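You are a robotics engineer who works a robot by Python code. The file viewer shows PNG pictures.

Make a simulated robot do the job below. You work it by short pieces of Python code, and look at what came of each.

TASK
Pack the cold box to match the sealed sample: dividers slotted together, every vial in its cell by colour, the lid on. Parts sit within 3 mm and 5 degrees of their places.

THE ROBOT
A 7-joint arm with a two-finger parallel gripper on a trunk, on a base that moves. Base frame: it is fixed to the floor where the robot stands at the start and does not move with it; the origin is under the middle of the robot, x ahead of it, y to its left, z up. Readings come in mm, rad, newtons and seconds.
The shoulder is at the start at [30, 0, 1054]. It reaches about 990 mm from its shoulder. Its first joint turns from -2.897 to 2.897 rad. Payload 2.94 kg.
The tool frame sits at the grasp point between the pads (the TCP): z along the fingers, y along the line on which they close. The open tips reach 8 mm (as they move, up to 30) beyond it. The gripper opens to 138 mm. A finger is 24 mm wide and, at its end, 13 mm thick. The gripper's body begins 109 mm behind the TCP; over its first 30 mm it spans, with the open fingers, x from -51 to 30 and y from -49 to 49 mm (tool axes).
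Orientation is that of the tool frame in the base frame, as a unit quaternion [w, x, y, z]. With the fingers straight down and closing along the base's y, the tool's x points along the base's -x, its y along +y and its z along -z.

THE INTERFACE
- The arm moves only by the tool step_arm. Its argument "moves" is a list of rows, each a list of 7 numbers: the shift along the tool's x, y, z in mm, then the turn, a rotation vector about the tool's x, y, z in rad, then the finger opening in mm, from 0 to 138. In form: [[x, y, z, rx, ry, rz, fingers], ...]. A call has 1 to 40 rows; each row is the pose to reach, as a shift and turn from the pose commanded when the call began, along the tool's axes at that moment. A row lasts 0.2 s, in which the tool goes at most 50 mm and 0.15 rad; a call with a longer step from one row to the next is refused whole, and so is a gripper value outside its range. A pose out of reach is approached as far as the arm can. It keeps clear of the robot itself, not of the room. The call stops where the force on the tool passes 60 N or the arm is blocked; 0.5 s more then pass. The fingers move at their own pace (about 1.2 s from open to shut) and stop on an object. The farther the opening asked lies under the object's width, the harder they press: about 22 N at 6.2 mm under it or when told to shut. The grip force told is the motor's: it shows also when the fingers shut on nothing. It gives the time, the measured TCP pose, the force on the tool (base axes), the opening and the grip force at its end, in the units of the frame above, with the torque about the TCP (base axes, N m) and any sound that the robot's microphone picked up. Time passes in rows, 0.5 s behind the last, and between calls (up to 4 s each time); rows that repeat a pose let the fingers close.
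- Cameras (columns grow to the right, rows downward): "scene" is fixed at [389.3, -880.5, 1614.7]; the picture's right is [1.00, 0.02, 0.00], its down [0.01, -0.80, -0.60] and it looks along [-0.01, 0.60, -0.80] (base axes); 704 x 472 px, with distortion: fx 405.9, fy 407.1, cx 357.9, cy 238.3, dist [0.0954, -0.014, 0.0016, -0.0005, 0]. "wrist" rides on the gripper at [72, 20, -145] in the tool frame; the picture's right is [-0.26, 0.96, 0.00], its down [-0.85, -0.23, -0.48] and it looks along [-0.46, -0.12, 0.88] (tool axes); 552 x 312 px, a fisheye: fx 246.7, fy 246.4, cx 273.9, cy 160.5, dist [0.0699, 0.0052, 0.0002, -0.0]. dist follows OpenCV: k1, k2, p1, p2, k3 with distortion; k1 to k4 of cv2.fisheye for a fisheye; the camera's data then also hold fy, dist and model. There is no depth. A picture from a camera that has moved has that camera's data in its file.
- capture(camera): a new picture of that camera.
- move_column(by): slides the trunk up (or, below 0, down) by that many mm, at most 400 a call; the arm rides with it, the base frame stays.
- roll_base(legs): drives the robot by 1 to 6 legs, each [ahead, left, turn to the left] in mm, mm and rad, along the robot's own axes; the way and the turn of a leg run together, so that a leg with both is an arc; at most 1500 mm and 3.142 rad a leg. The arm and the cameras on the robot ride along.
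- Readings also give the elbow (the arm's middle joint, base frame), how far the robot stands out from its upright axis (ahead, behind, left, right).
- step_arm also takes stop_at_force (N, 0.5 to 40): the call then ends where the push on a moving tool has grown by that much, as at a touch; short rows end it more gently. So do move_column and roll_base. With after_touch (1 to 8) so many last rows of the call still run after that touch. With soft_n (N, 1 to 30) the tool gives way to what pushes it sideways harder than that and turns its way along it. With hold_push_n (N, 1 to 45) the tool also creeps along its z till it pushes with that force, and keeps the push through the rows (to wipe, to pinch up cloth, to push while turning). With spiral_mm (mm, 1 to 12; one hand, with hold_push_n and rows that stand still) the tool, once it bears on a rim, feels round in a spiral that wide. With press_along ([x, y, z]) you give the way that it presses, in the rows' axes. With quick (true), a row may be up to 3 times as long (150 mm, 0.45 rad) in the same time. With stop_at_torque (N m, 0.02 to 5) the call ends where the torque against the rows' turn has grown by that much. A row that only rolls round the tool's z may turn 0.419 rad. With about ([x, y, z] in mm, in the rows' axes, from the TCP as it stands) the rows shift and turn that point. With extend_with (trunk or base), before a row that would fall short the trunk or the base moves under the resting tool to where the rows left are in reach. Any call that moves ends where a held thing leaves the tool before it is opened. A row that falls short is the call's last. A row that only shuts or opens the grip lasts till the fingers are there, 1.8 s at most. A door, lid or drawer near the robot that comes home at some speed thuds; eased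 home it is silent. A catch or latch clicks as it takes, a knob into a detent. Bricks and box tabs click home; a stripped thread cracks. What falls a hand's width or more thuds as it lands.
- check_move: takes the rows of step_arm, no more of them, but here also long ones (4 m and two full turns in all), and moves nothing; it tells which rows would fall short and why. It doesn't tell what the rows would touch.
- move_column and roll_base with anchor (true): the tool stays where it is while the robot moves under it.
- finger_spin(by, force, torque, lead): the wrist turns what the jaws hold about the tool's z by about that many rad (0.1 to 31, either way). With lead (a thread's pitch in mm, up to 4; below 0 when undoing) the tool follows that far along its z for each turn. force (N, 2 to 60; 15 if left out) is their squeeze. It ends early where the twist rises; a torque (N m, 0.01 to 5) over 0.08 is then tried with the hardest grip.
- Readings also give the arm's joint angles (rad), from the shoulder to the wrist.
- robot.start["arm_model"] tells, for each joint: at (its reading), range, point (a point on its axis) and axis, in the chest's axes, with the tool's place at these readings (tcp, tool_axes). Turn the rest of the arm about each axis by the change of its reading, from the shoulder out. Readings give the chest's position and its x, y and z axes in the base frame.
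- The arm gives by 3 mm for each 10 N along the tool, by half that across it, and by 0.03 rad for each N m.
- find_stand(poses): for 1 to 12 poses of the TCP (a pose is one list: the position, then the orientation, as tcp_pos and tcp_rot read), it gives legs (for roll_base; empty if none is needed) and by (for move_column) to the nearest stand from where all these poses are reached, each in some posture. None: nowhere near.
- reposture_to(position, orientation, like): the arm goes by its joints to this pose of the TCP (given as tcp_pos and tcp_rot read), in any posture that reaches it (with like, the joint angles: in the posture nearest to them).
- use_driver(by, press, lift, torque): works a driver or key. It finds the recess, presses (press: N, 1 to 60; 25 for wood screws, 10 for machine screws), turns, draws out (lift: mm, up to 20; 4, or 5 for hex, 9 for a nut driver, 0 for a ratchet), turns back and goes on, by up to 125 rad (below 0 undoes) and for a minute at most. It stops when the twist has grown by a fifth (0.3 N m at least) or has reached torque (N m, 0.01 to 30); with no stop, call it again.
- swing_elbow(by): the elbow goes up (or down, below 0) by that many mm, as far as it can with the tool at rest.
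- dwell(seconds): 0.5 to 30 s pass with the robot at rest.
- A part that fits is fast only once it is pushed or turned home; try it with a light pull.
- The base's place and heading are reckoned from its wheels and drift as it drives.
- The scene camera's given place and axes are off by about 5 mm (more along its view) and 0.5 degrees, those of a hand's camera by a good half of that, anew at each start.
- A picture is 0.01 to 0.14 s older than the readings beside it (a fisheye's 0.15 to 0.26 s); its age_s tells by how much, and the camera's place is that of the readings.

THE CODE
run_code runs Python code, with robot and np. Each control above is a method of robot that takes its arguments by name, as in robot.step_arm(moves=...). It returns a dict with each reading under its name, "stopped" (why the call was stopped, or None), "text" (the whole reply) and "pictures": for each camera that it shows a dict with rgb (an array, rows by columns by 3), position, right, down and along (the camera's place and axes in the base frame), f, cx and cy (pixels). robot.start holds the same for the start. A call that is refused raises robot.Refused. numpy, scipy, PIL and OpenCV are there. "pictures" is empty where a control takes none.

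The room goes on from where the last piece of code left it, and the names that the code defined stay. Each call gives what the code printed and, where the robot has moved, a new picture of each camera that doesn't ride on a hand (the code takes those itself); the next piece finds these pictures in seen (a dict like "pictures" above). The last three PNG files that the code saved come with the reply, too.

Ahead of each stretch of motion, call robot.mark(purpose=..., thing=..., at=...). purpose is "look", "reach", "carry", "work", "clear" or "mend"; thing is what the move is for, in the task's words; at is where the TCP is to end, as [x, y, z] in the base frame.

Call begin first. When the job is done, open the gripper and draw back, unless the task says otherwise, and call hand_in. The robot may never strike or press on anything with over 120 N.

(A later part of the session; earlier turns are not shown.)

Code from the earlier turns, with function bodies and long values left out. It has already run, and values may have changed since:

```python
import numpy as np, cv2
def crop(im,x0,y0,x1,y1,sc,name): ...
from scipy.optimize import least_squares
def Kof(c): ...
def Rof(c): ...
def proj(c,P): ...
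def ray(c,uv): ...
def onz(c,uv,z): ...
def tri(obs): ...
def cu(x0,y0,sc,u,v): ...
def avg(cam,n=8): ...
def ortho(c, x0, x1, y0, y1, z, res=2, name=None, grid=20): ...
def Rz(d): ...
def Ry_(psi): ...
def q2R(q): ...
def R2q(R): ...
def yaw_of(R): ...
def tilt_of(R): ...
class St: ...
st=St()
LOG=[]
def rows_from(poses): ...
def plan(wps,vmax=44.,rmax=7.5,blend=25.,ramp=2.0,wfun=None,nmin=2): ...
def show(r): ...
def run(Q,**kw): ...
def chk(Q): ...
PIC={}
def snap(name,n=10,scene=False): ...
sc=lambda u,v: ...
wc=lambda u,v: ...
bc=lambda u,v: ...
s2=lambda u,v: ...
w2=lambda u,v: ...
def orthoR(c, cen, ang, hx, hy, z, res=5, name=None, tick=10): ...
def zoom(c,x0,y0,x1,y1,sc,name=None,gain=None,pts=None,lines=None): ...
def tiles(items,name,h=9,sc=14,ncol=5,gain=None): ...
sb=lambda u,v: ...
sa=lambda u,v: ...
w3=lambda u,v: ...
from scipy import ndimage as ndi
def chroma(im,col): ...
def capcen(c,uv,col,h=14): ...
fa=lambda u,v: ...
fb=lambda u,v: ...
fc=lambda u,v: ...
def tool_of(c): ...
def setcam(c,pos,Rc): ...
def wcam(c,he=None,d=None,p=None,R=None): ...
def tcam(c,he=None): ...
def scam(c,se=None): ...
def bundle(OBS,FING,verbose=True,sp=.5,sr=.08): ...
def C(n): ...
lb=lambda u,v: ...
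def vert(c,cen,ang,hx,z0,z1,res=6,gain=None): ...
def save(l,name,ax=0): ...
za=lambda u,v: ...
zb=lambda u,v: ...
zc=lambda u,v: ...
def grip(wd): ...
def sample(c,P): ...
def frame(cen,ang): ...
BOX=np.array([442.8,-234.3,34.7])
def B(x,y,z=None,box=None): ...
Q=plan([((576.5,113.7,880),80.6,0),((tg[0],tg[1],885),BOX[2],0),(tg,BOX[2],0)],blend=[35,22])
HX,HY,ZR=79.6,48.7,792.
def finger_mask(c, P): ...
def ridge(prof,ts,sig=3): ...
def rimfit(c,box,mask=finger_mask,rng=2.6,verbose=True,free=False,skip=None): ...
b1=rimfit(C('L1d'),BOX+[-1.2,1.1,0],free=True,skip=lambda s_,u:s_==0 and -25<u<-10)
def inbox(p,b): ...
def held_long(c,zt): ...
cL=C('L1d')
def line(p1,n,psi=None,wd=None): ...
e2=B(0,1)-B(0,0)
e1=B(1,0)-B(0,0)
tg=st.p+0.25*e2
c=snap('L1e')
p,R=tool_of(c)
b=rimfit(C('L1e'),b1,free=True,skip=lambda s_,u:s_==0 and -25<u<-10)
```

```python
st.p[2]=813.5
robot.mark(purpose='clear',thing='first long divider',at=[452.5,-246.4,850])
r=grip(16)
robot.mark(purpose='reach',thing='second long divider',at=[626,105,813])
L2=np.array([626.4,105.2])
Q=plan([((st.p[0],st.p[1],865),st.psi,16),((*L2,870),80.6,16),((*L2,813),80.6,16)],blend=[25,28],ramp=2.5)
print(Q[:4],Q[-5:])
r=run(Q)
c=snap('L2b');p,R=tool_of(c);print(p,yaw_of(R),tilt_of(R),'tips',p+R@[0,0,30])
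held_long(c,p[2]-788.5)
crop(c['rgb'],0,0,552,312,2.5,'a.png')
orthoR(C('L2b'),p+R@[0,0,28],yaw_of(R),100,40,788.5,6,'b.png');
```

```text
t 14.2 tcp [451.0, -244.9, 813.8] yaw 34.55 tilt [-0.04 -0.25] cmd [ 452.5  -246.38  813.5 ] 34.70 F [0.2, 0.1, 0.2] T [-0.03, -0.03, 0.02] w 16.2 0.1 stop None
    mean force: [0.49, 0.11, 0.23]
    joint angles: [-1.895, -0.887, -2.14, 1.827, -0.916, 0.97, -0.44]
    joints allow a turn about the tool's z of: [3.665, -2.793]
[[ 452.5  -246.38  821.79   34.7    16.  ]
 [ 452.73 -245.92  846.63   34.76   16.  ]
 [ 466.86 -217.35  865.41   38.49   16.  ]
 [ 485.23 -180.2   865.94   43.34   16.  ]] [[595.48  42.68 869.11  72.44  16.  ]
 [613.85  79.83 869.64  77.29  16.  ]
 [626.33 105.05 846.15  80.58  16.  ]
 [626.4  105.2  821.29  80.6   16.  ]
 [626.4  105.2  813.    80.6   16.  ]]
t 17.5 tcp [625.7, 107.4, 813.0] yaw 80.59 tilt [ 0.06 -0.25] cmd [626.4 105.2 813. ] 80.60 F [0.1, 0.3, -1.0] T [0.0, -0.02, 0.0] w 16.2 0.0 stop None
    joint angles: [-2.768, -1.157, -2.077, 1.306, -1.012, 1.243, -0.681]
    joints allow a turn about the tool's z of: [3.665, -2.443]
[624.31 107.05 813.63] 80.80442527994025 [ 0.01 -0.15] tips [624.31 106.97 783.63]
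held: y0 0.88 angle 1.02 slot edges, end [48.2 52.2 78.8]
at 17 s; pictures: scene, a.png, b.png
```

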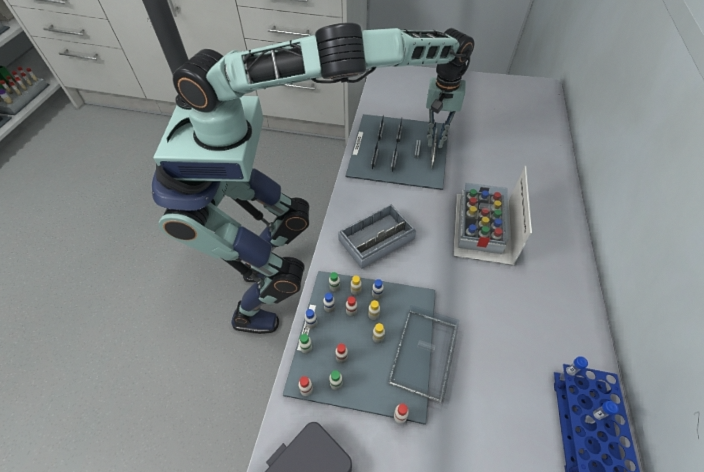

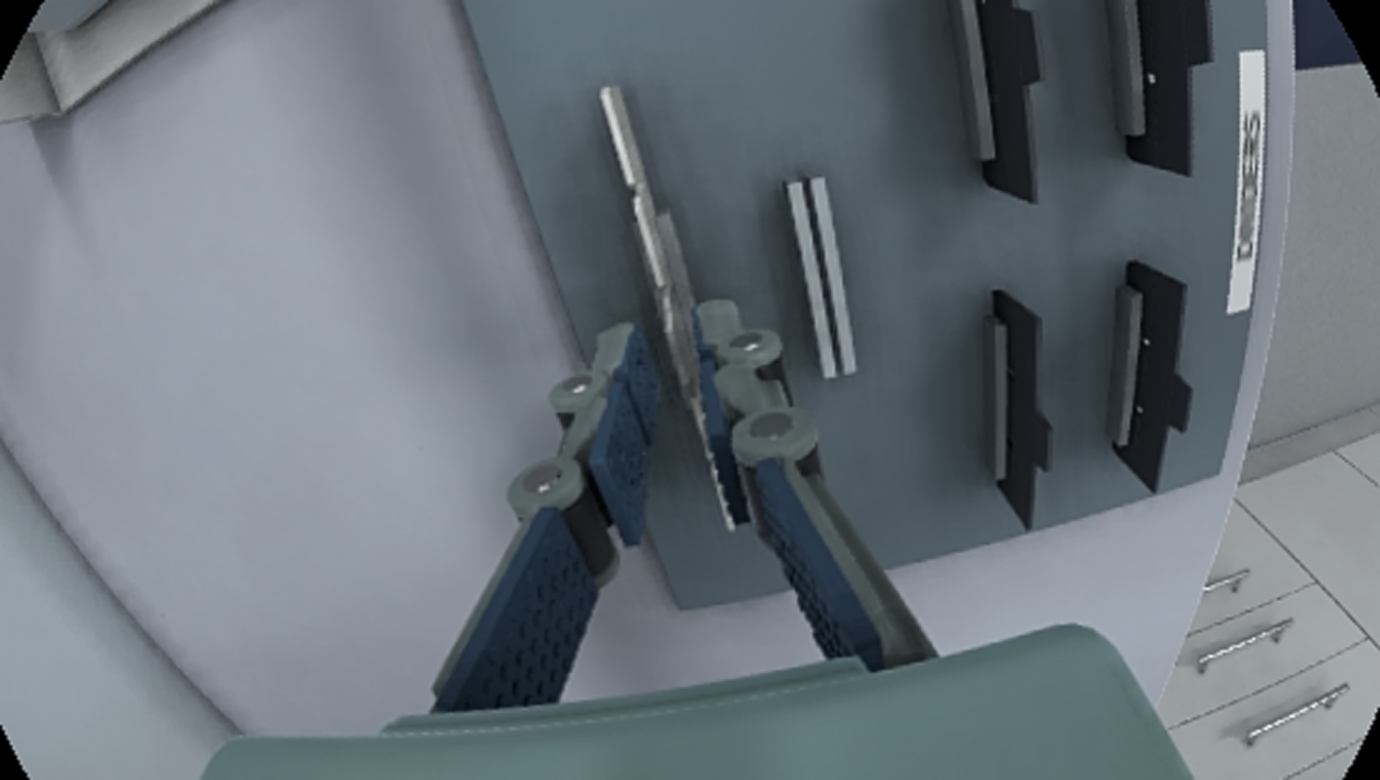

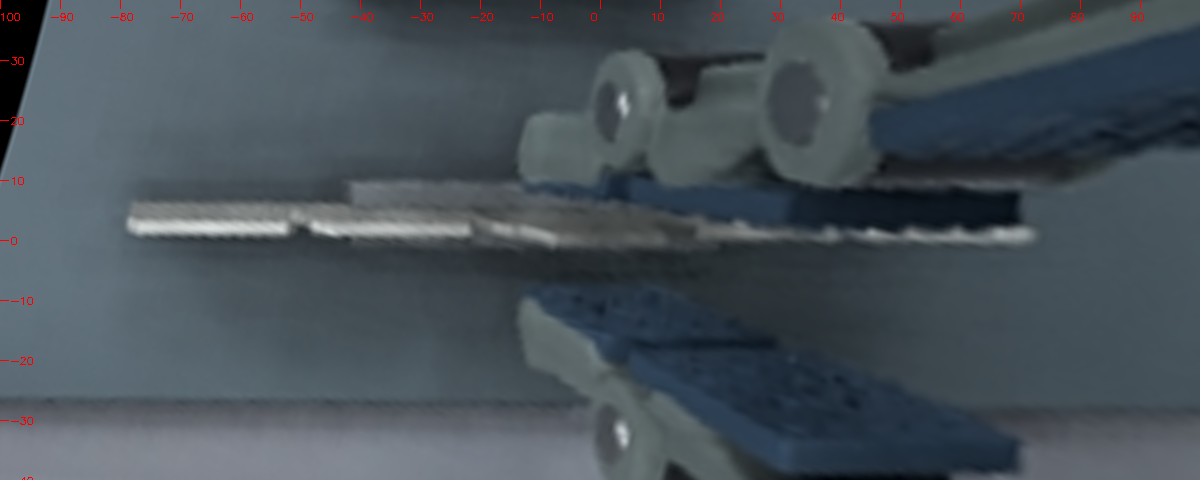

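```python
k=robot.capture(camera='wrist');print(k['text'],k['taken'],k['pictures']['wrist']['age_s'])
c=snap('L2b2');p,R=tool_of(c);print(p,yaw_of(R),tilt_of(R),'tips',p+R@[0,0,30])
held_long(c,p[2]-788.5)
print(np.abs(PIC['L2b']['rgb'].astype(float)-c['rgb']).mean())
save([orthoR(C(n),p+R@[0,0,28],yaw_of(R),100,30,788.5,6) for n in ('L2b','L2b2')],'b.png');
```

```text
taken  0.227
[624.31 107.05 813.63] 80.80442527994025 [ 0.01 -0.15] tips [624.31 106.97 783.63]
held: y0 0.89 angle 1.02 slot edges, end [48.2 52.2 78.8]
0.8228121516164995
at 17 s; pictures: b.png
```

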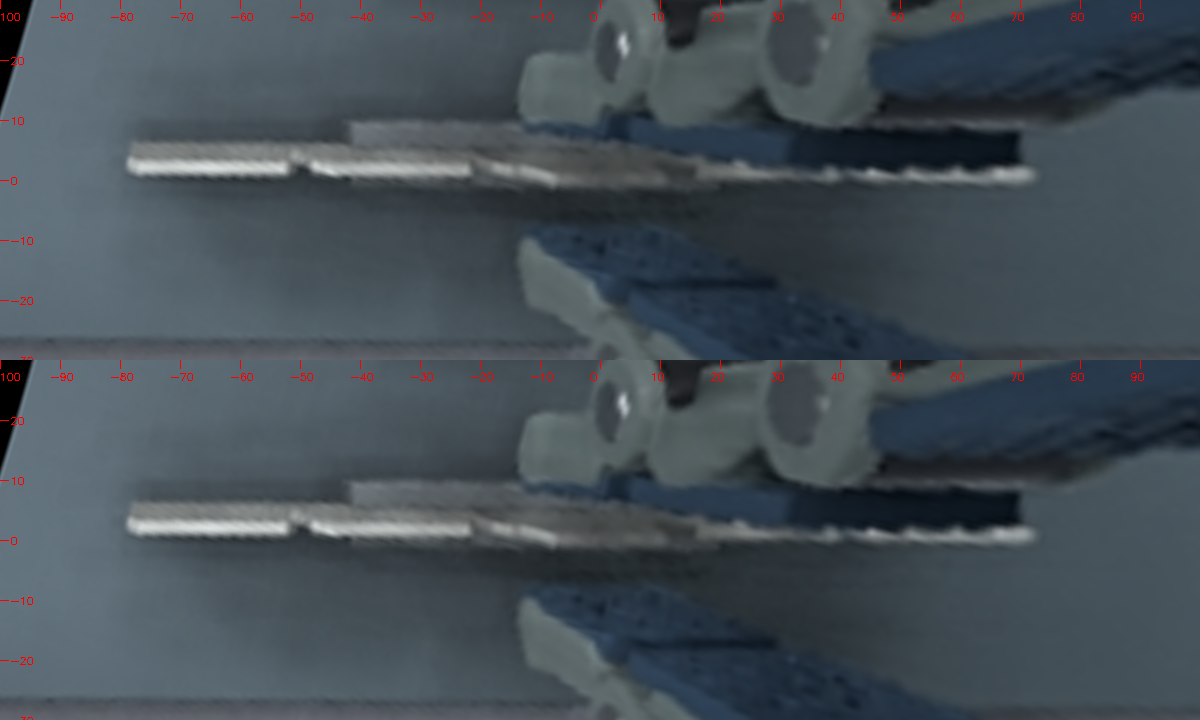

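```python
def plan(wps,vmax=44.,rmax=7.5,blend=25.,up=2.0,down=3.0,tail=True):
    pts=np.array([np.r_[st.p,st.psi,st.w]]+[np.r_[np.array(p,float),a,wd] for p,a,wd in wps])
    dense=[pts[0]]
    def seg(a,b,n=60): return [a+(b-a)*t for t in np.linspace(0,1,n)[1:]]
    cur=pts[0]
    for i in range(1,len(pts)-1):
        a,b,c=pts[i-1],pts[i],pts[i+1]
        la=np.linalg.norm((b-a)[:3]);lc=np.linalg.norm((c-b)[:3])
        bl=blend[i-1] if hasattr(blend,'__len__') else blend
        ta=min(bl/max(la,1e-6),.5 if i>1 else .9);tc=min(bl/max(lc,1e-6),.5 if i<len(pts)-2 else .9)
        p0=b+(a-b)*ta;p2=b+(c-b)*tc
        dense+=seg(cur,p0);dense+=[(1-t)**2*p0+2*t*(1-t)*b+t*t*p2 for t in np.linspace(0,1,40)[1:]];cur=p2
    dense+=seg(cur,pts[-1]);D=np.array(dense)
    ds=np.maximum(np.linalg.norm(np.diff(D[:,:3],axis=0),axis=1)/vmax,np.abs(np.diff(D[:,3]))/rmax)+1e-9
    S=np.r_[0,np.cumsum(ds)];L=S[-1];n=2
    dec=[.008,.07,.25,.52,.8] if tail else [.2,.6]
    while True:
        v=np.minimum(1,(np.arange(n)+.5)/up)
        for j,d in enumerate(dec[:n]): v[n-1-j]=min(v[n-1-j],d)
        if L/v.sum()<=1.0: break
        n+=1
    u=np.cumsum(v)/v.sum()*L
    return np.stack([np.interp(u,S,D[:,j]) for j in range(5)],1)
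r=grip(0)
c=snap('L2c');p,R=tool_of(c);print(p,yaw_of(R),tilt_of(R),'tips',p+R@[0,0,30])
held_long(c,p[2]-788.5)
save([orthoR(C(n),C(n)['tp'],yaw_of(C(n)['tR']),100,30,788.5,6) for n in ('L1c','L2c')],'b.png');
crop(c['rgb'],0,0,552,312,2.5,'a.png')
```

```text
t 18.0 tcp [625.3, 107.1, 813.2] yaw 80.59 tilt [ 0.06 -0.25] cmd [626.4 105.2 813. ] 80.60 F [-2.3, 0.4, -0.2] T [0.01, 0.07, -0.04] w 2.1 18.3 stop None
    mean force: [-0.55, 0.24, 0.08]
    joint angles: [-2.766, -1.157, -2.077, 1.307, -1.012, 1.243, -0.679]
    joints allow a turn about the tool's z of: [3.665, -2.443]
[623.88 106.77 813.93] 80.77955039607036 [-0.01 -0.13] tips [623.87 106.7  783.93]
held: y0 0.38 angle 0.22 slot edges, end [47.9 52.  79.5]
at 18 s; pictures: scene, b.png, a.png
```

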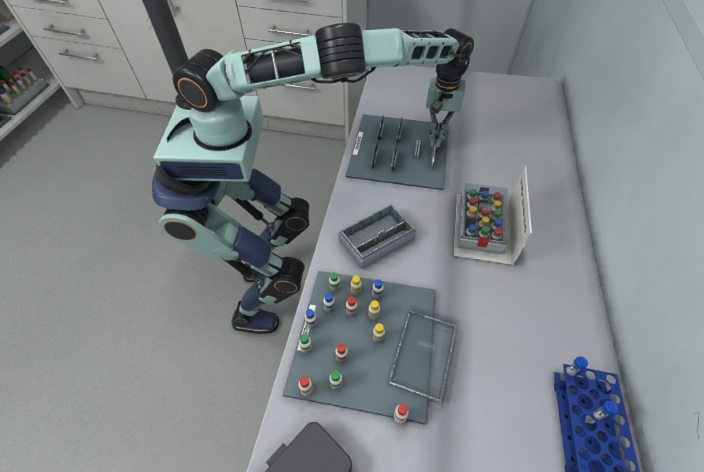

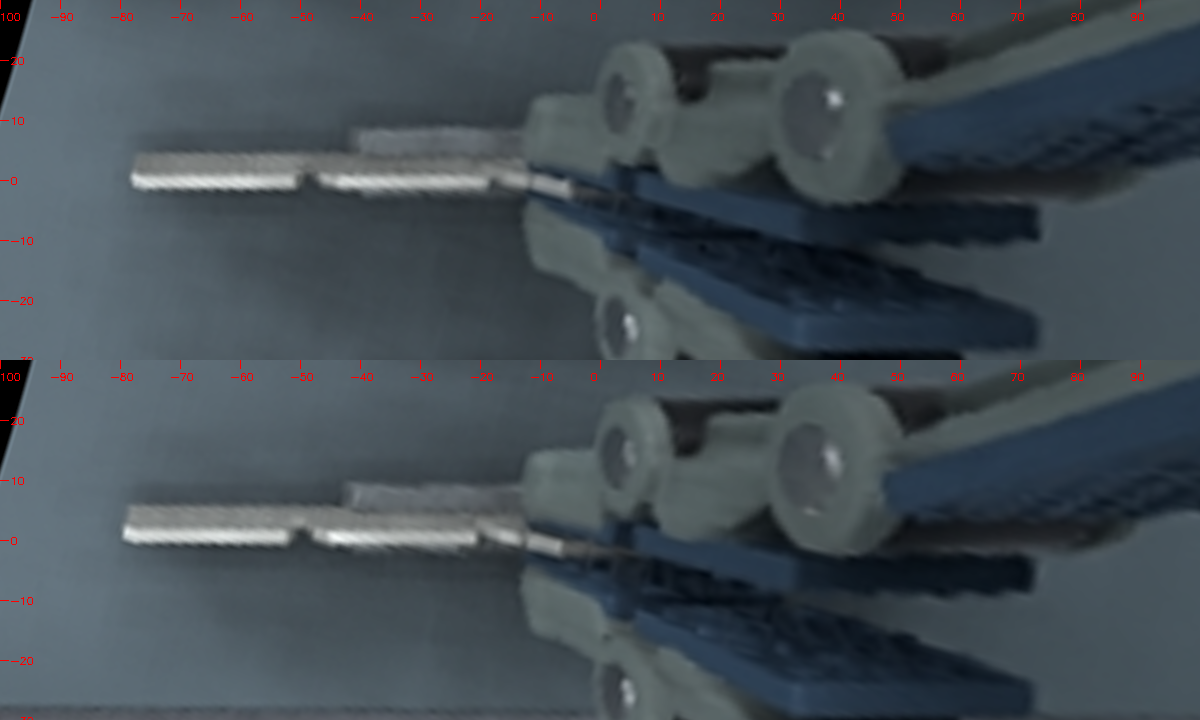

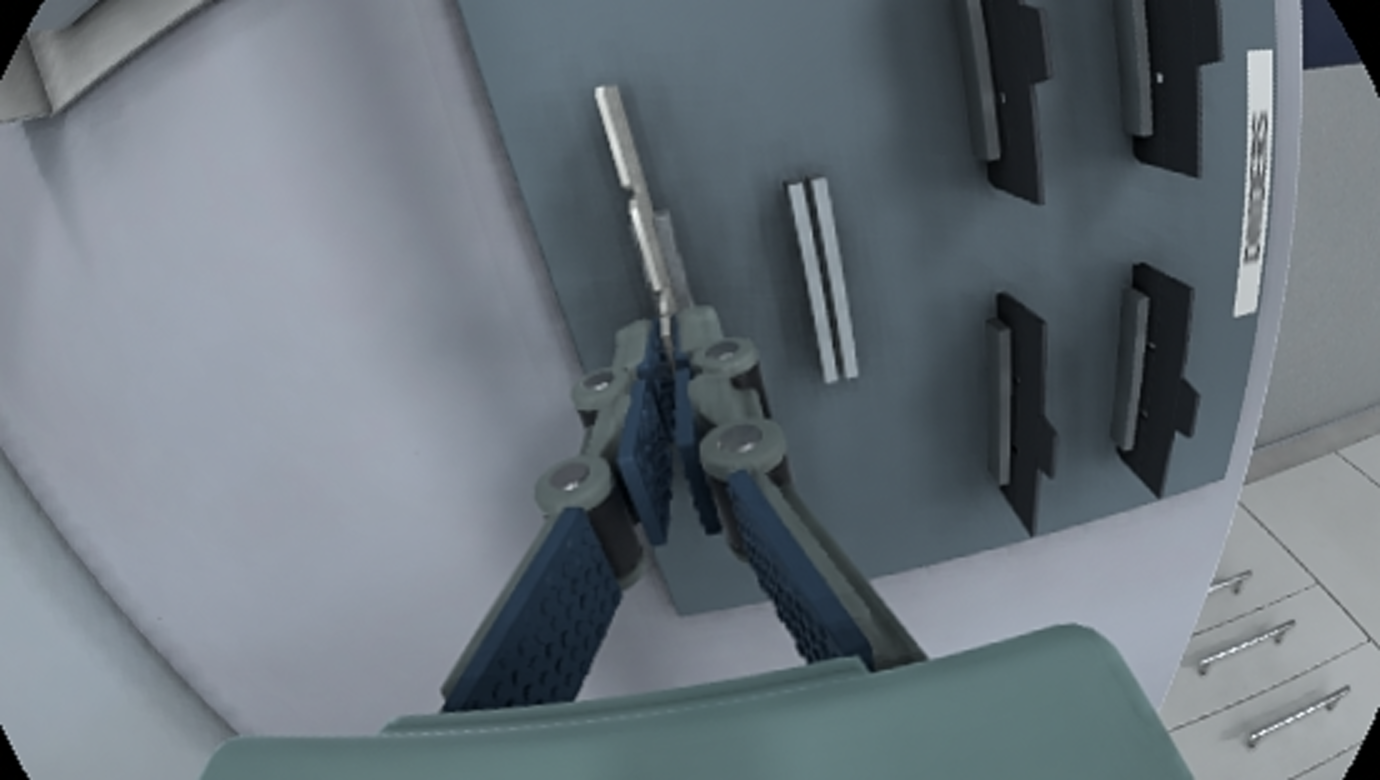

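```python
BOX=np.array([442.7,-234.2,34.75])
robot.mark(purpose='carry',thing='second long divider',at=B(2.5,15.7,814).tolist())
tg=B(2.5,15.7,858)
Q=plan([((st.p[0],st.p[1],880),80.6,0),((tg[0],tg[1],882),BOX[2],0),(tg,BOX[2],0)],blend=[33,20])
print(Q[:4],Q[-5:])
r=run(Q)
c=snap('L2d');cL=C('L2d');p,R=cL['tp'],cL['tR'];print(p,yaw_of(R),tilt_of(R))
b=rimfit(cL,BOX,free=True,skip=lambda s_,u:s_==0 and 5<u<22)
k,e=held_long(c,25.6)
for x in (79.7,2.5,-74.7):print(inbox(p+R@[x,np.polyval(k,x),59.5],b),(p+R@[x,0,59.5])[2])
crop(c['rgb'],0,0,552,312,2.5,'a.png')
orthoR(cL,b,b[2],95,62,792,6,'b.png');
```

```text
[[626.4  105.2  823.52  80.6    0.  ]
 [626.12 104.72 855.04  80.53   0.  ]
 [611.48  79.76 880.06  77.01   0.  ]
 [590.21  43.48 880.38  71.89   0.  ]] [[ 445.54 -203.27  881.89   37.09    0.  ]
 [ 436.6  -218.52  871.61   34.94    0.  ]
 [ 435.81 -219.88  861.28   34.75    0.  ]
 [ 435.81 -219.88  858.34   34.75    0.  ]
 [ 435.81 -219.88  858.     34.75    0.  ]]
t 21.1 tcp [433.6, -218.2, 859.1] yaw 35.02 tilt [-0.4   0.12] cmd [ 435.81 -219.88  858.  ] 34.75 F [0.3, 0.7, 0.2] T [0.0, 0.01, 0.02] w 2.1 18.2 stop None
    joint angles: [-1.829, -0.784, -2.033, 1.904, -0.84, 1.018, -0.433]
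    joints allow a turn about the tool's z of: [3.665, -2.793]
[ 432.92 -217.94  858.09] 35.091706324003155 [-0.43  0.03]
rim [ 441.06 -233.01   34.82] dsize [-0.   -0.49] n [23, 0, 34, 28] mad 0.05
held: y0 -0.55 angle 0.11 slot edges, end [47.6 52.1 80.4]
[-78.11  16.52] 799.0572211264723
[-0.92 16.73] 798.6099019012544
[76.28 16.94] 798.1625826760364
at 21 s; pictures: scene, a.png, b.png
```

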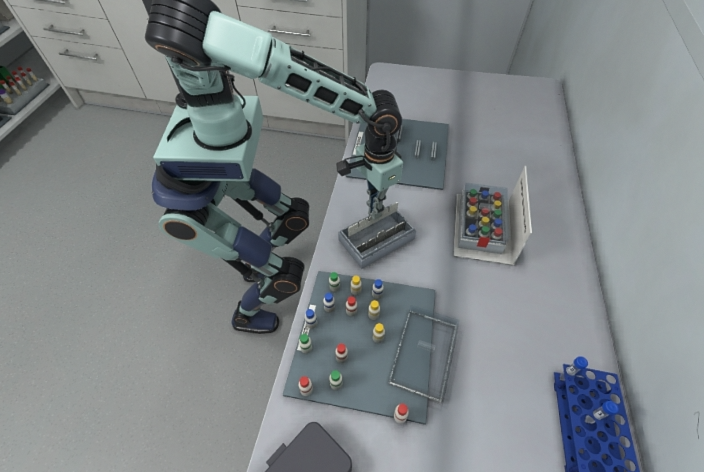

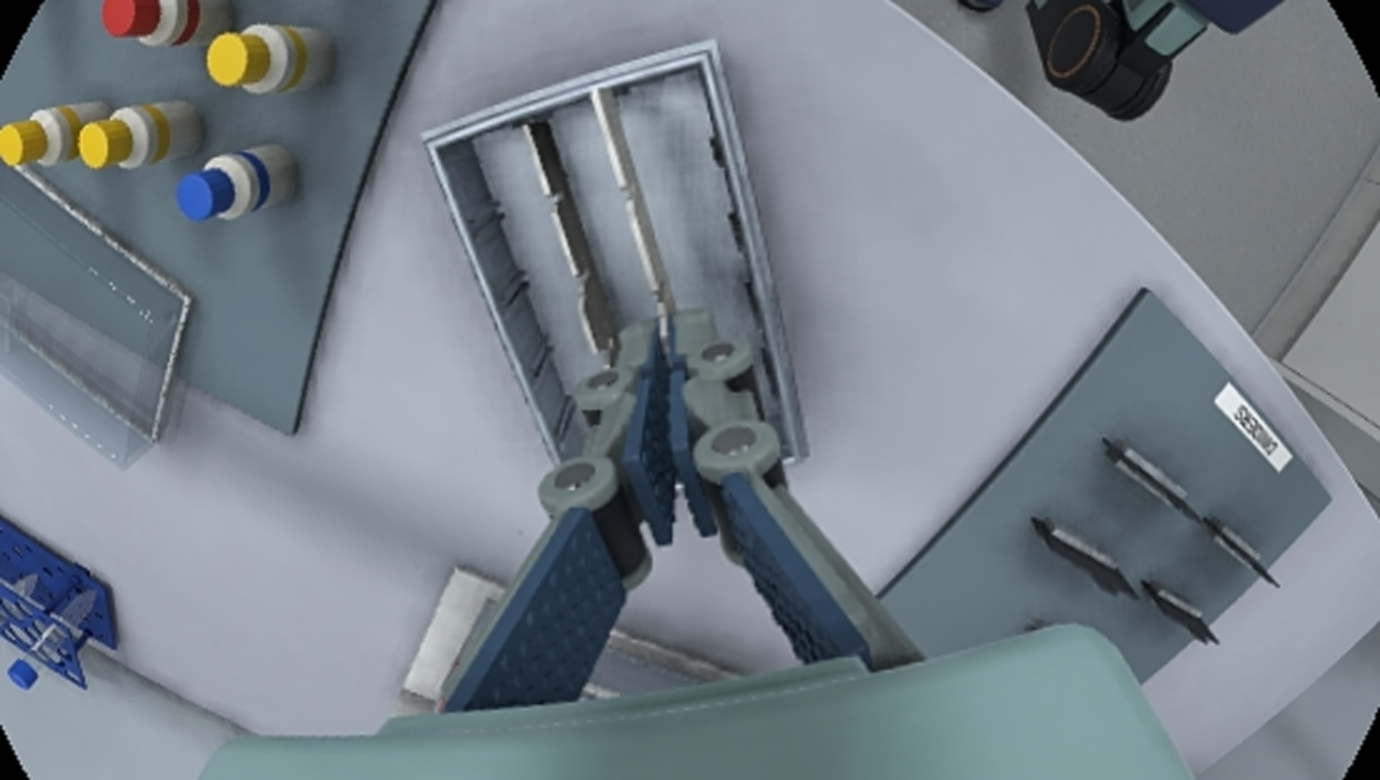

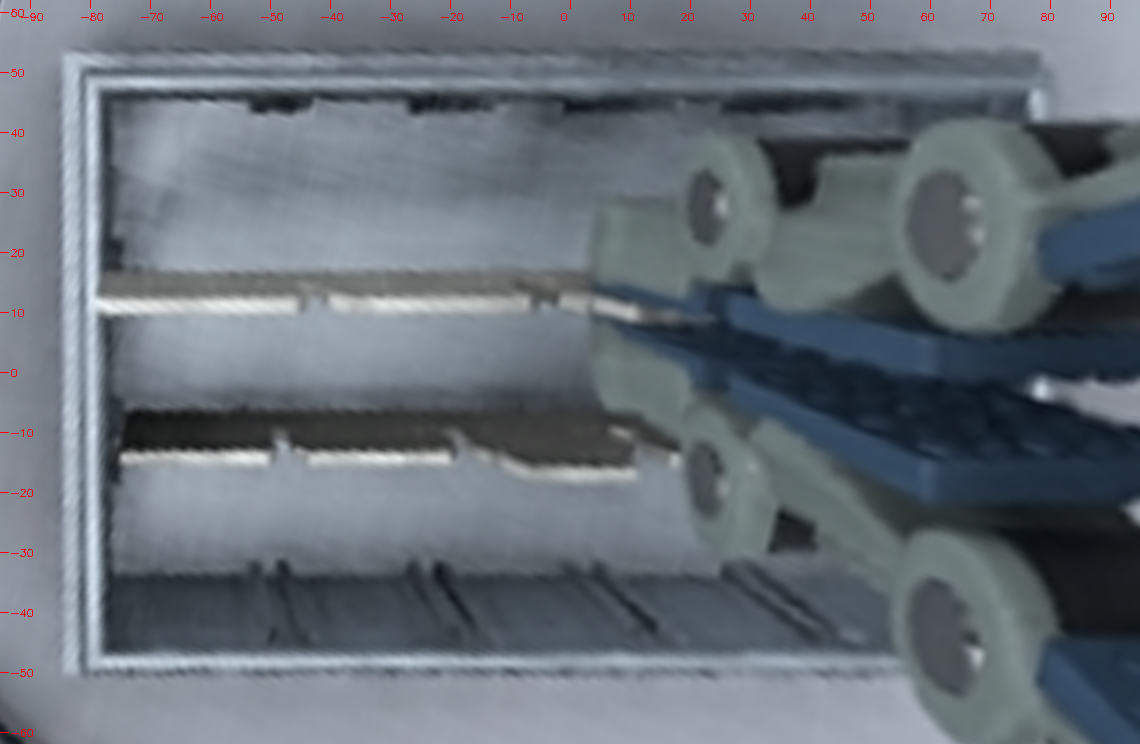

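```python
def insert(dx,dy,dpsi,zend,first=3.,force=5,step=5.):
    a=st.p+dx*e1+dy*e2;psi=st.psi+dpsi
    zs=[st.p[2]-first*.4,st.p[2]-first]
    n=int(np.ceil((zs[-1]-zend)/step));zs+=list(np.linspace(zs[-1],zend,n+1)[1:])
    Q=np.array([[a[0],a[1],z,psi,st.w] for z in zs])
    r=run(Q,stop_at_force=force)
    if r['stopped']: st.p[2]=r['tcp_pos'][2]-.3
    return r
r=insert(.9,-1.0,-.15,811.)
c=snap('L2e');cL=C('L2e');p,R=cL['tp'],cL['tR'];print(p,yaw_of(R),tilt_of(R))
b=rimfit(cL,BOX,free=True,skip=lambda s_,u:s_==0 and 5<u<22)
k,e=held_long(c,25.6);print(inbox(p+R@[2.5,-.5,40],b))
crop(c['rgb'],0,0,552,312,2.5,'a.png')
orthoR(cL,b,b[2],95,62,788.5,6,'b.png');
```

```text
t 24.2 tcp [435.4, -219.6, 812.7] yaw 34.44 tilt [ 0.29 -0.15] cmd [ 437.11 -220.18  811.  ] 34.60 F [-0.5, -1.1, 0.0] T [-0.05, 0.05, 0.01] w 2.1 18.1 stop stopped in row 11: the force on the tool changed by as much as was asked; the commanded pose now lies on the row's line, as far along as the tool got
    joint angles: [-1.878, -0.852, -2.114, 1.925, -0.93, 0.934, -0.367]
    joints allow a turn about the tool's z of: [3.665, -2.793]
    stopped in row 11: the force on the tool changed by as much as was asked; the commanded pose now lies on the row's line, as far along as the tool got
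[ 436.58 -218.8   812.36] 34.60710521044228 [ 0.11 -0.15]
rim [ 443.16 -233.91   34.77] dsize [0. 0.] n [23, 0, 34, 24] mad 0.04
held: y0 -0.50 angle 0.13 slot edges, end [44.8 52.  77.7]
[ 0.71 15.54]
at 24 s; pictures: scene, a.png, b.png
```

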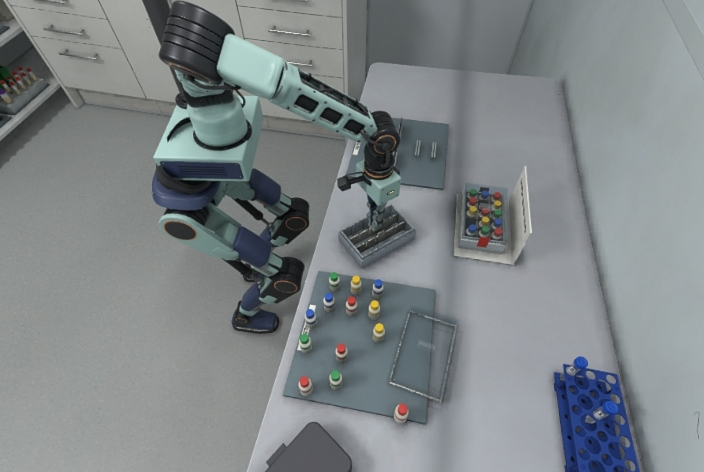

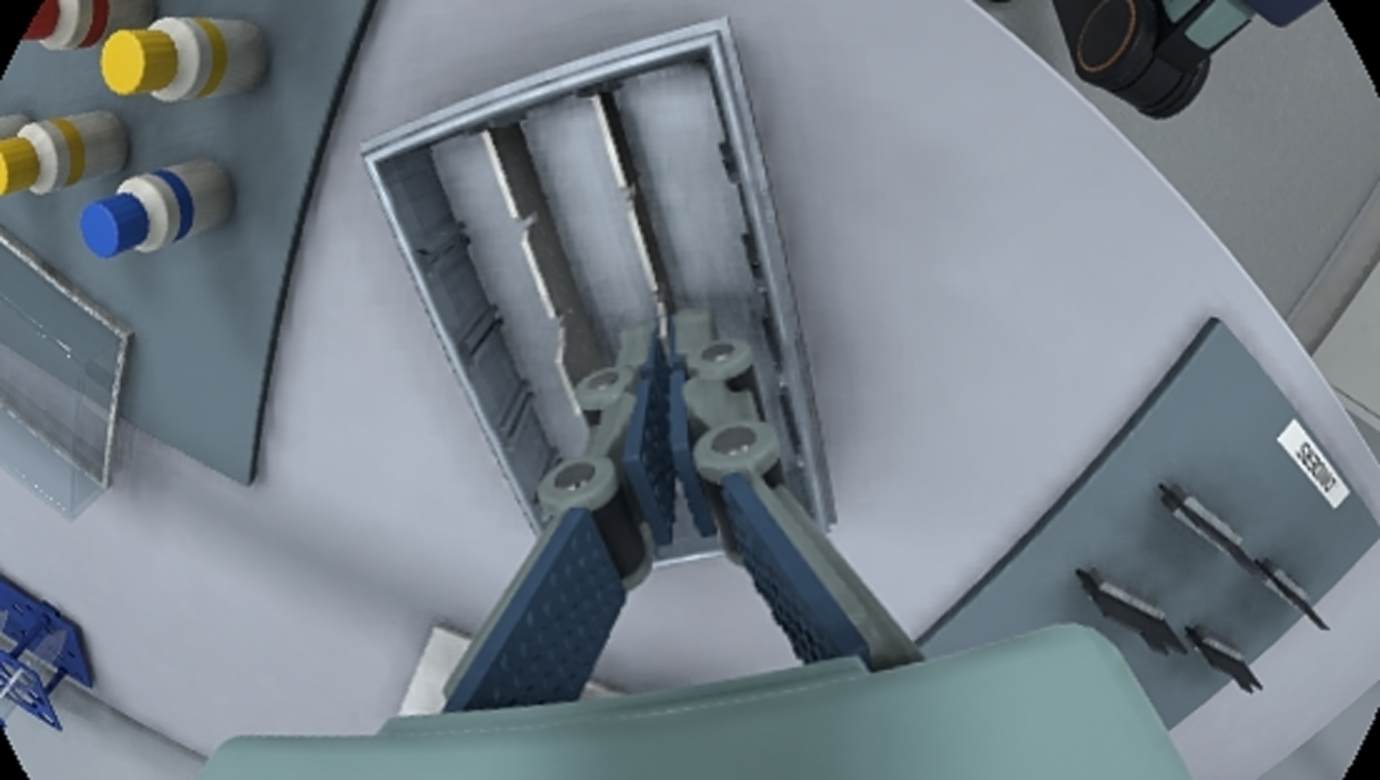

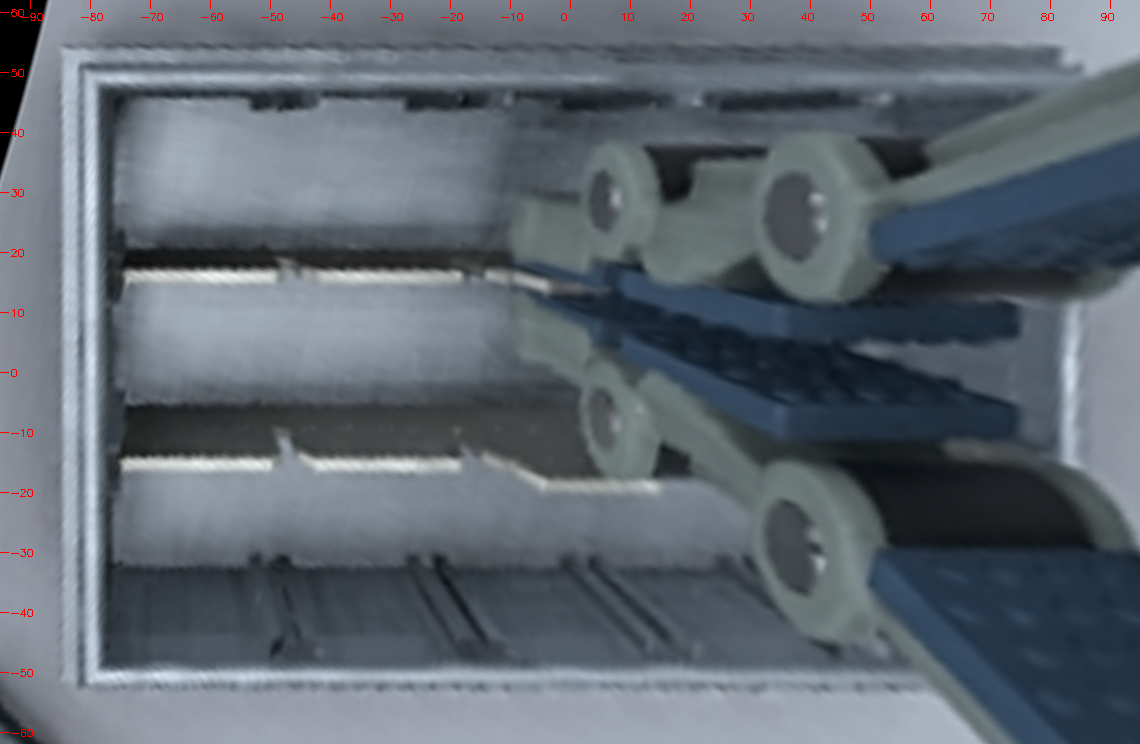

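```python
save([orthoR(C(n),(481,130),80.6,130,50,788.5,4.5) for n in ('L1a','L1c','L2c')],'a.png')
```

```text
at 24 s; pictures: a.png
```

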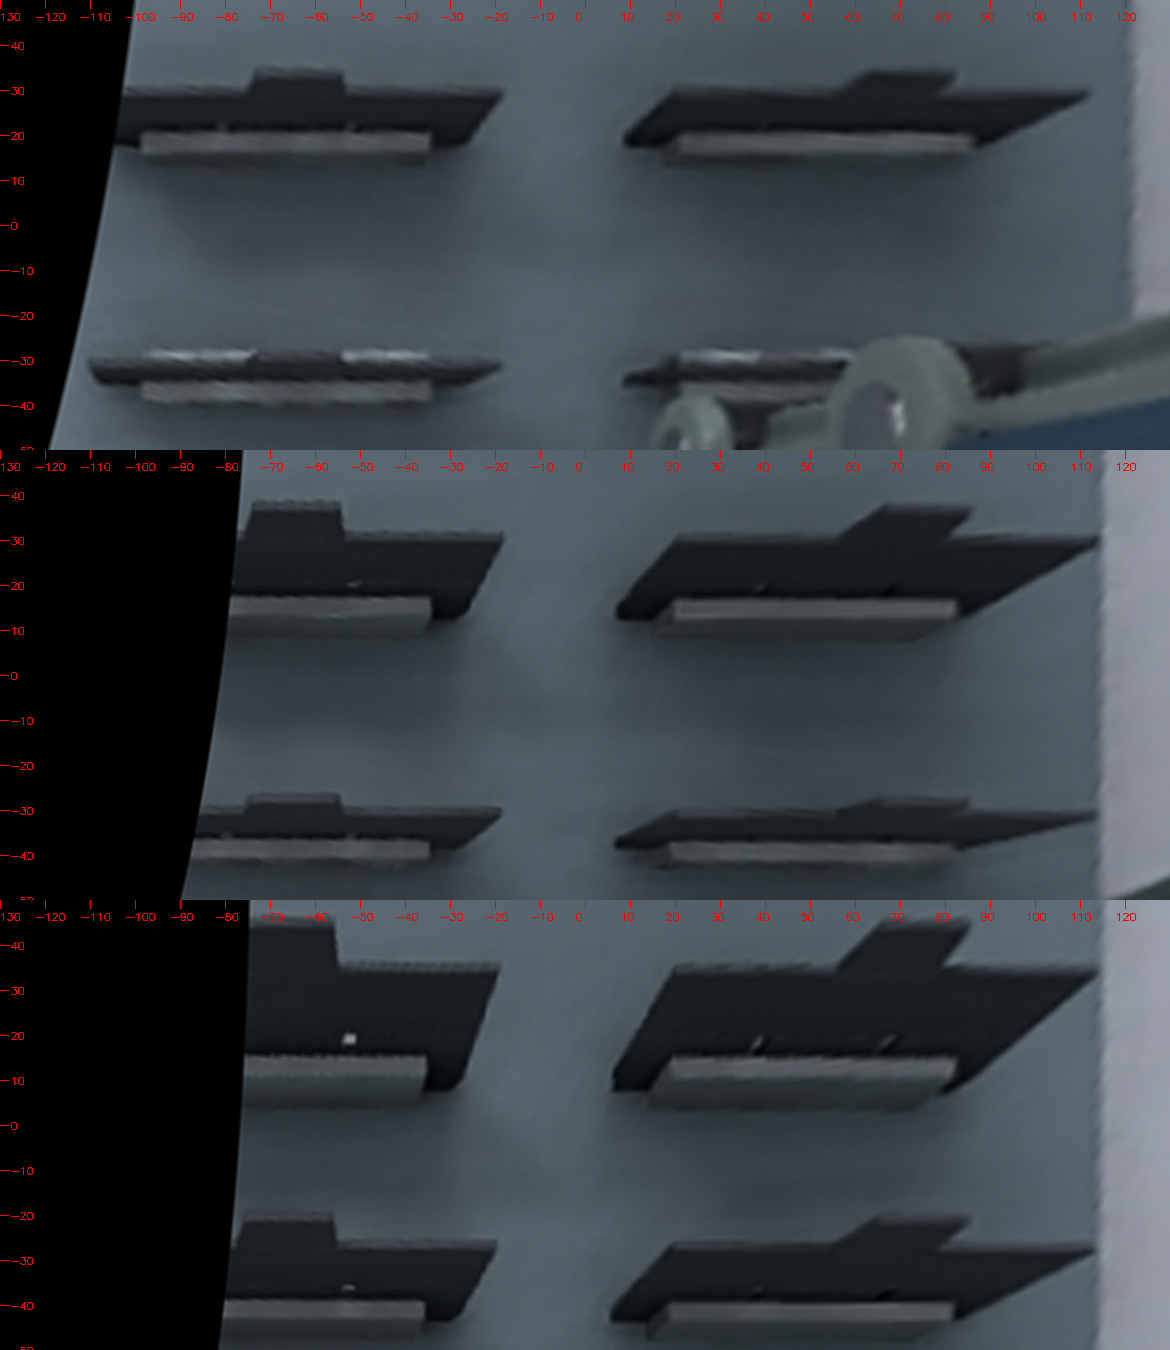

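```python
fS=frame((481,130),80.6)
SH=[fS(-64.5,-30.5,813.5),fS(-64.5,29.8,813.5),fS(66,-30.5,813.5),fS(66,29.8,813.5)]
print(SH)
for L in LOG: print(L['tcp_pos'],[l for l in L['text'].split('\n') if l.startswith(('chest p','robot x'))])
def to_short(i,off=(1.,-1.,0)):
    robot.mark(purpose='clear',thing='divider',at=[st.p[0],st.p[1],860.])
    grip(14)
    g=SH[i]+np.array(off)
    robot.mark(purpose='reach',thing='short divider',at=g.tolist())
    Q=plan([((st.p[0],st.p[1],862),st.psi,14),((g[0],g[1],868),80.6,16),(g,80.6,16)],blend=[26,28],up=2.5)
    r=run(Q)
    c=snap('S%db'%i);p,R=tool_of(c);print(p,yaw_of(R),tilt_of(R))
    o=orthoR(tcam(c),(0,0),0,60,25,25.5,9)
    save([o[::-1].copy()[::-1]],'b.png');crop(c['rgb'],0,0,552,312,2.5,'a.png')
    return c
c=to_short(0)
```

```text
[array([500.56,  61.38, 813.5 ]), array([441.07,  71.23, 813.5 ]), array([521.87, 190.13, 813.5 ]), array([462.38, 199.98, 813.5 ])]
[419.7, -215.6, 905.6] ['robot x, y, heading: [-2.1, 0.3, -0.001]', 'chest position: [0.0, 0.1, 1053.9]']
[563.3, 100.5, 891.0] ['robot x, y, heading: [-2.1, 0.3, -0.001]', 'chest position: [0.1, 0.2, 1053.9]']
[575.4, 112.9, 814.1] ['robot x, y, heading: [-2.1, 0.3, -0.001]', 'chest position: [0.0, 0.2, 1053.6]']
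[575.3, 112.9, 814.1] ['robot x, y, heading: [-2.1, 0.3, -0.001]', 'chest position: [0.1, 0.1, 1053.7]']
[452.0, -245.9, 860.8] ['robot x, y, heading: [-2.1, 0.3, -0.001]', 'chest position: [0.0, -0.0, 1052.6]']
[453.0, -245.6, 813.8] ['robot x, y, heading: [-2.1, 0.3, -0.001]', 'chest position: [0.0, -0.0, 1052.5]']
[451.0, -244.9, 813.8] ['robot x, y, heading: [-2.1, 0.3, -0.001]', 'chest position: [0.0, -0.0, 1052.5]']
[625.7, 107.4, 813.0] ['robot x, y, heading: [-2.1, 0.3, -0.001]', 'chest position: [0.0, -0.8, 1052.2]']
[625.3, 107.1, 813.2] ['robot x, y, heading: [-2.1, 0.3, -0.001]', 'chest position: [-0.2, -0.9, 1052.2]']
[433.6, -218.2, 859.1] ['robot x, y, heading: [-2.1, 0.3, -0.001]', 'chest position: [-0.6, 0.2, 1051.9]']
[435.4, -219.6, 812.7] ['robot x, y, heading: [-2.1, 0.3, -0.001]', 'chest position: [-0.6, 0.2, 1051.9]']
t 24.8 tcp [436.4, -219.1, 811.9] yaw 34.44 tilt [ 0.29 -0.15] cmd [ 437.11 -220.18  812.4 ] 34.60 F [-0.5, 0.0, -0.2] T [-0.01, 0.04, 0.03] w 13.9 0.1 stop None
    mean force: [-0.5, -0.02, 0.19]
    joint angles: [-1.88, -0.853, -2.115, 1.925, -0.932, 0.932, -0.365]
    joints allow a turn about the tool's z of: [3.665, -2.793]
t 27.6 tcp [501.7, 60.9, 811.5] yaw 80.34 tilt [0.01 0.16] cmd [501.56  60.38 813.5 ] 80.60 F [0.2, 0.5, 0.2] T [-0.04, 0.05, -0.01] w 14.8 0.1 stop None
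    joint angles: [-2.457, -0.97, -2.002, 1.874, -1.042, 1.047, -0.494]
    joints allow a turn about the tool's z of: [3.84, -2.618]
[501.7  60.5 812.4] 80.59474843506523 [0.03 0.07]
at 28 s; pictures: scene, b.png, a.png
```

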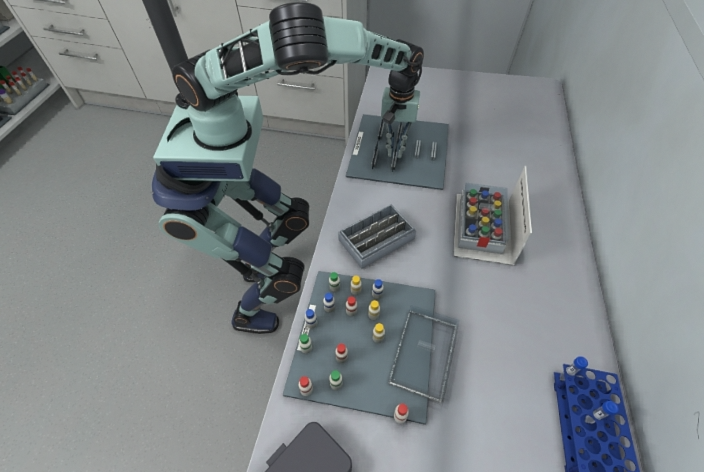

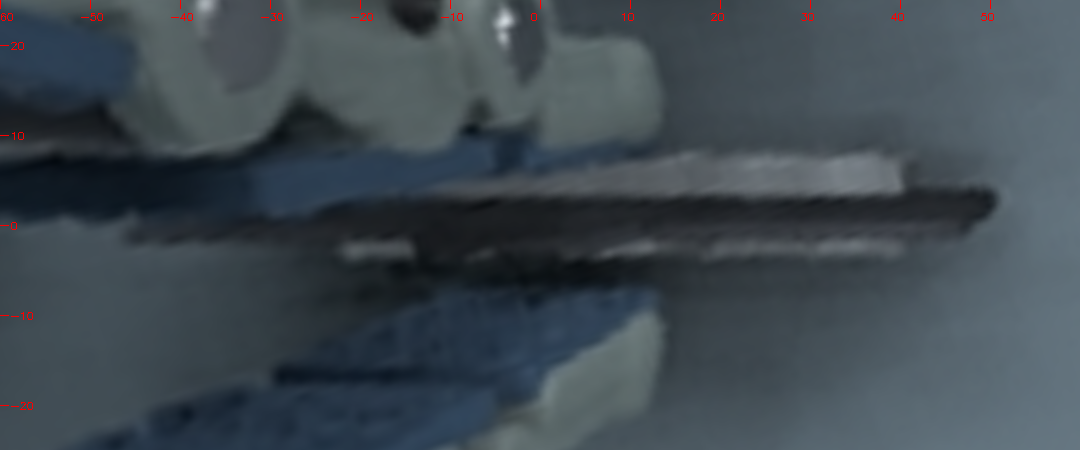

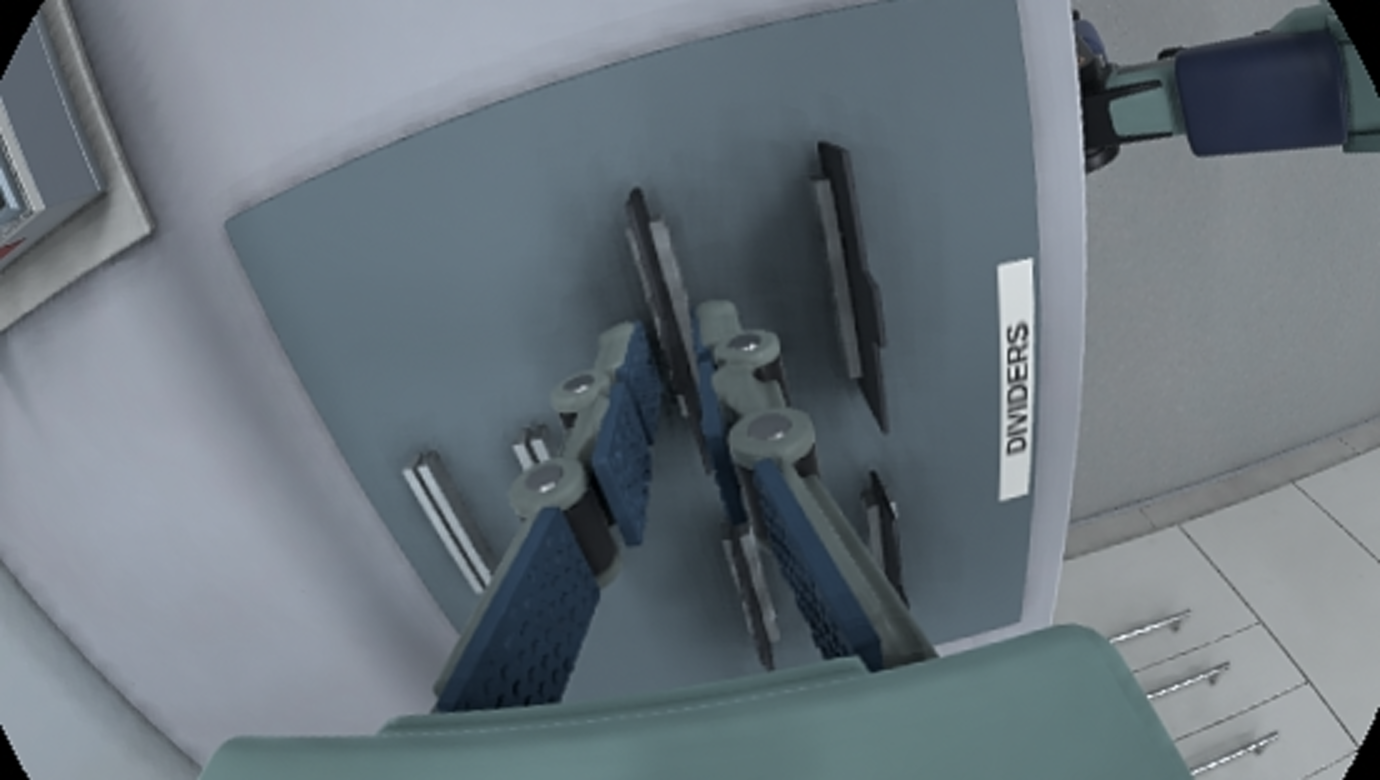

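```python
def carry_short(i,xs,xoff):
    grip(0)
    tg=B(xs,xoff,861.)+np.array([.8,-.8,0])
    robot.mark(purpose='carry',thing='short divider',at=[tg[0],tg[1],812.])
    Q=plan([((st.p[0],st.p[1],880),80.6,0),((tg[0],tg[1],882),BOX[2]+90,0),(tg,BOX[2]+90,0)],blend=[33,18])
    r=run(Q)
    c=snap('S%dd'%i);cL=C('S%dd'%i);p,R=cL['tp'],cL['tR'];print(p,yaw_of(R),tilt_of(R))
    b=rimfit(cL,BOX,free=True,skip=lambda s_,u:s_==2 and abs(u-xs-3)<9)
    print('tool in box',inbox(p+R@[0,0,55],b),yaw_of(R)-b[2]-90)
    crop(c['rgb'],0,0,552,312,2.5,'a.png')
    orthoR(cL,b,b[2],95,62,790,6,'b.png')
    o=orthoR(tcam(c),(25,0),0,40,15,24.,14);save([(255*(o/255.)**.7).astype(np.uint8)],'c.png')
    return b,cL
b,cL=carry_short(0,47.,1.2)
```

```text
t 28.4 tcp [499.7, 61.2, 814.2] yaw 80.34 tilt [0.01 0.16] cmd [501.56  60.38 813.5 ] 80.60 F [-0.1, 0.5, 2.1] T [-0.02, 0.0, -0.02] w 2.0 19.1 stop None
    mean force: [-0.33, -0.09, 0.55]
    joint angles: [-2.457, -0.969, -2.0, 1.874, -1.04, 1.049, -0.494]
    joints allow a turn about the tool's z of: [3.84, -2.618]
t 31.1 tcp [480.4, -206.0, 860.6] yaw 124.46 tilt [ 0. -0.] cmd [ 481.43 -207.22  861.  ] 124.75 F [-0.6, 0.6, 0.1] T [-0.03, 0.01, -0.01] w 2.0 18.5 stop None
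    joint angles: [-1.857, -1.068, -1.796, 1.772, -1.103, 1.279, -1.813]
    joints allow a turn about the tool's z of: [5.236, -1.222]
[ 480.84 -206.74  860.09] 124.55590980450103 [ 0.07 -0.15]
rim [ 442.46 -234.98   34.66] dsize [-0.46 -0.72] n [29, 11, 44, 28] mad 0.03
tool in box [47.6   1.24] -0.10073152000776986
at 31 s; pictures: scene, a.png, b.png, c.png
```

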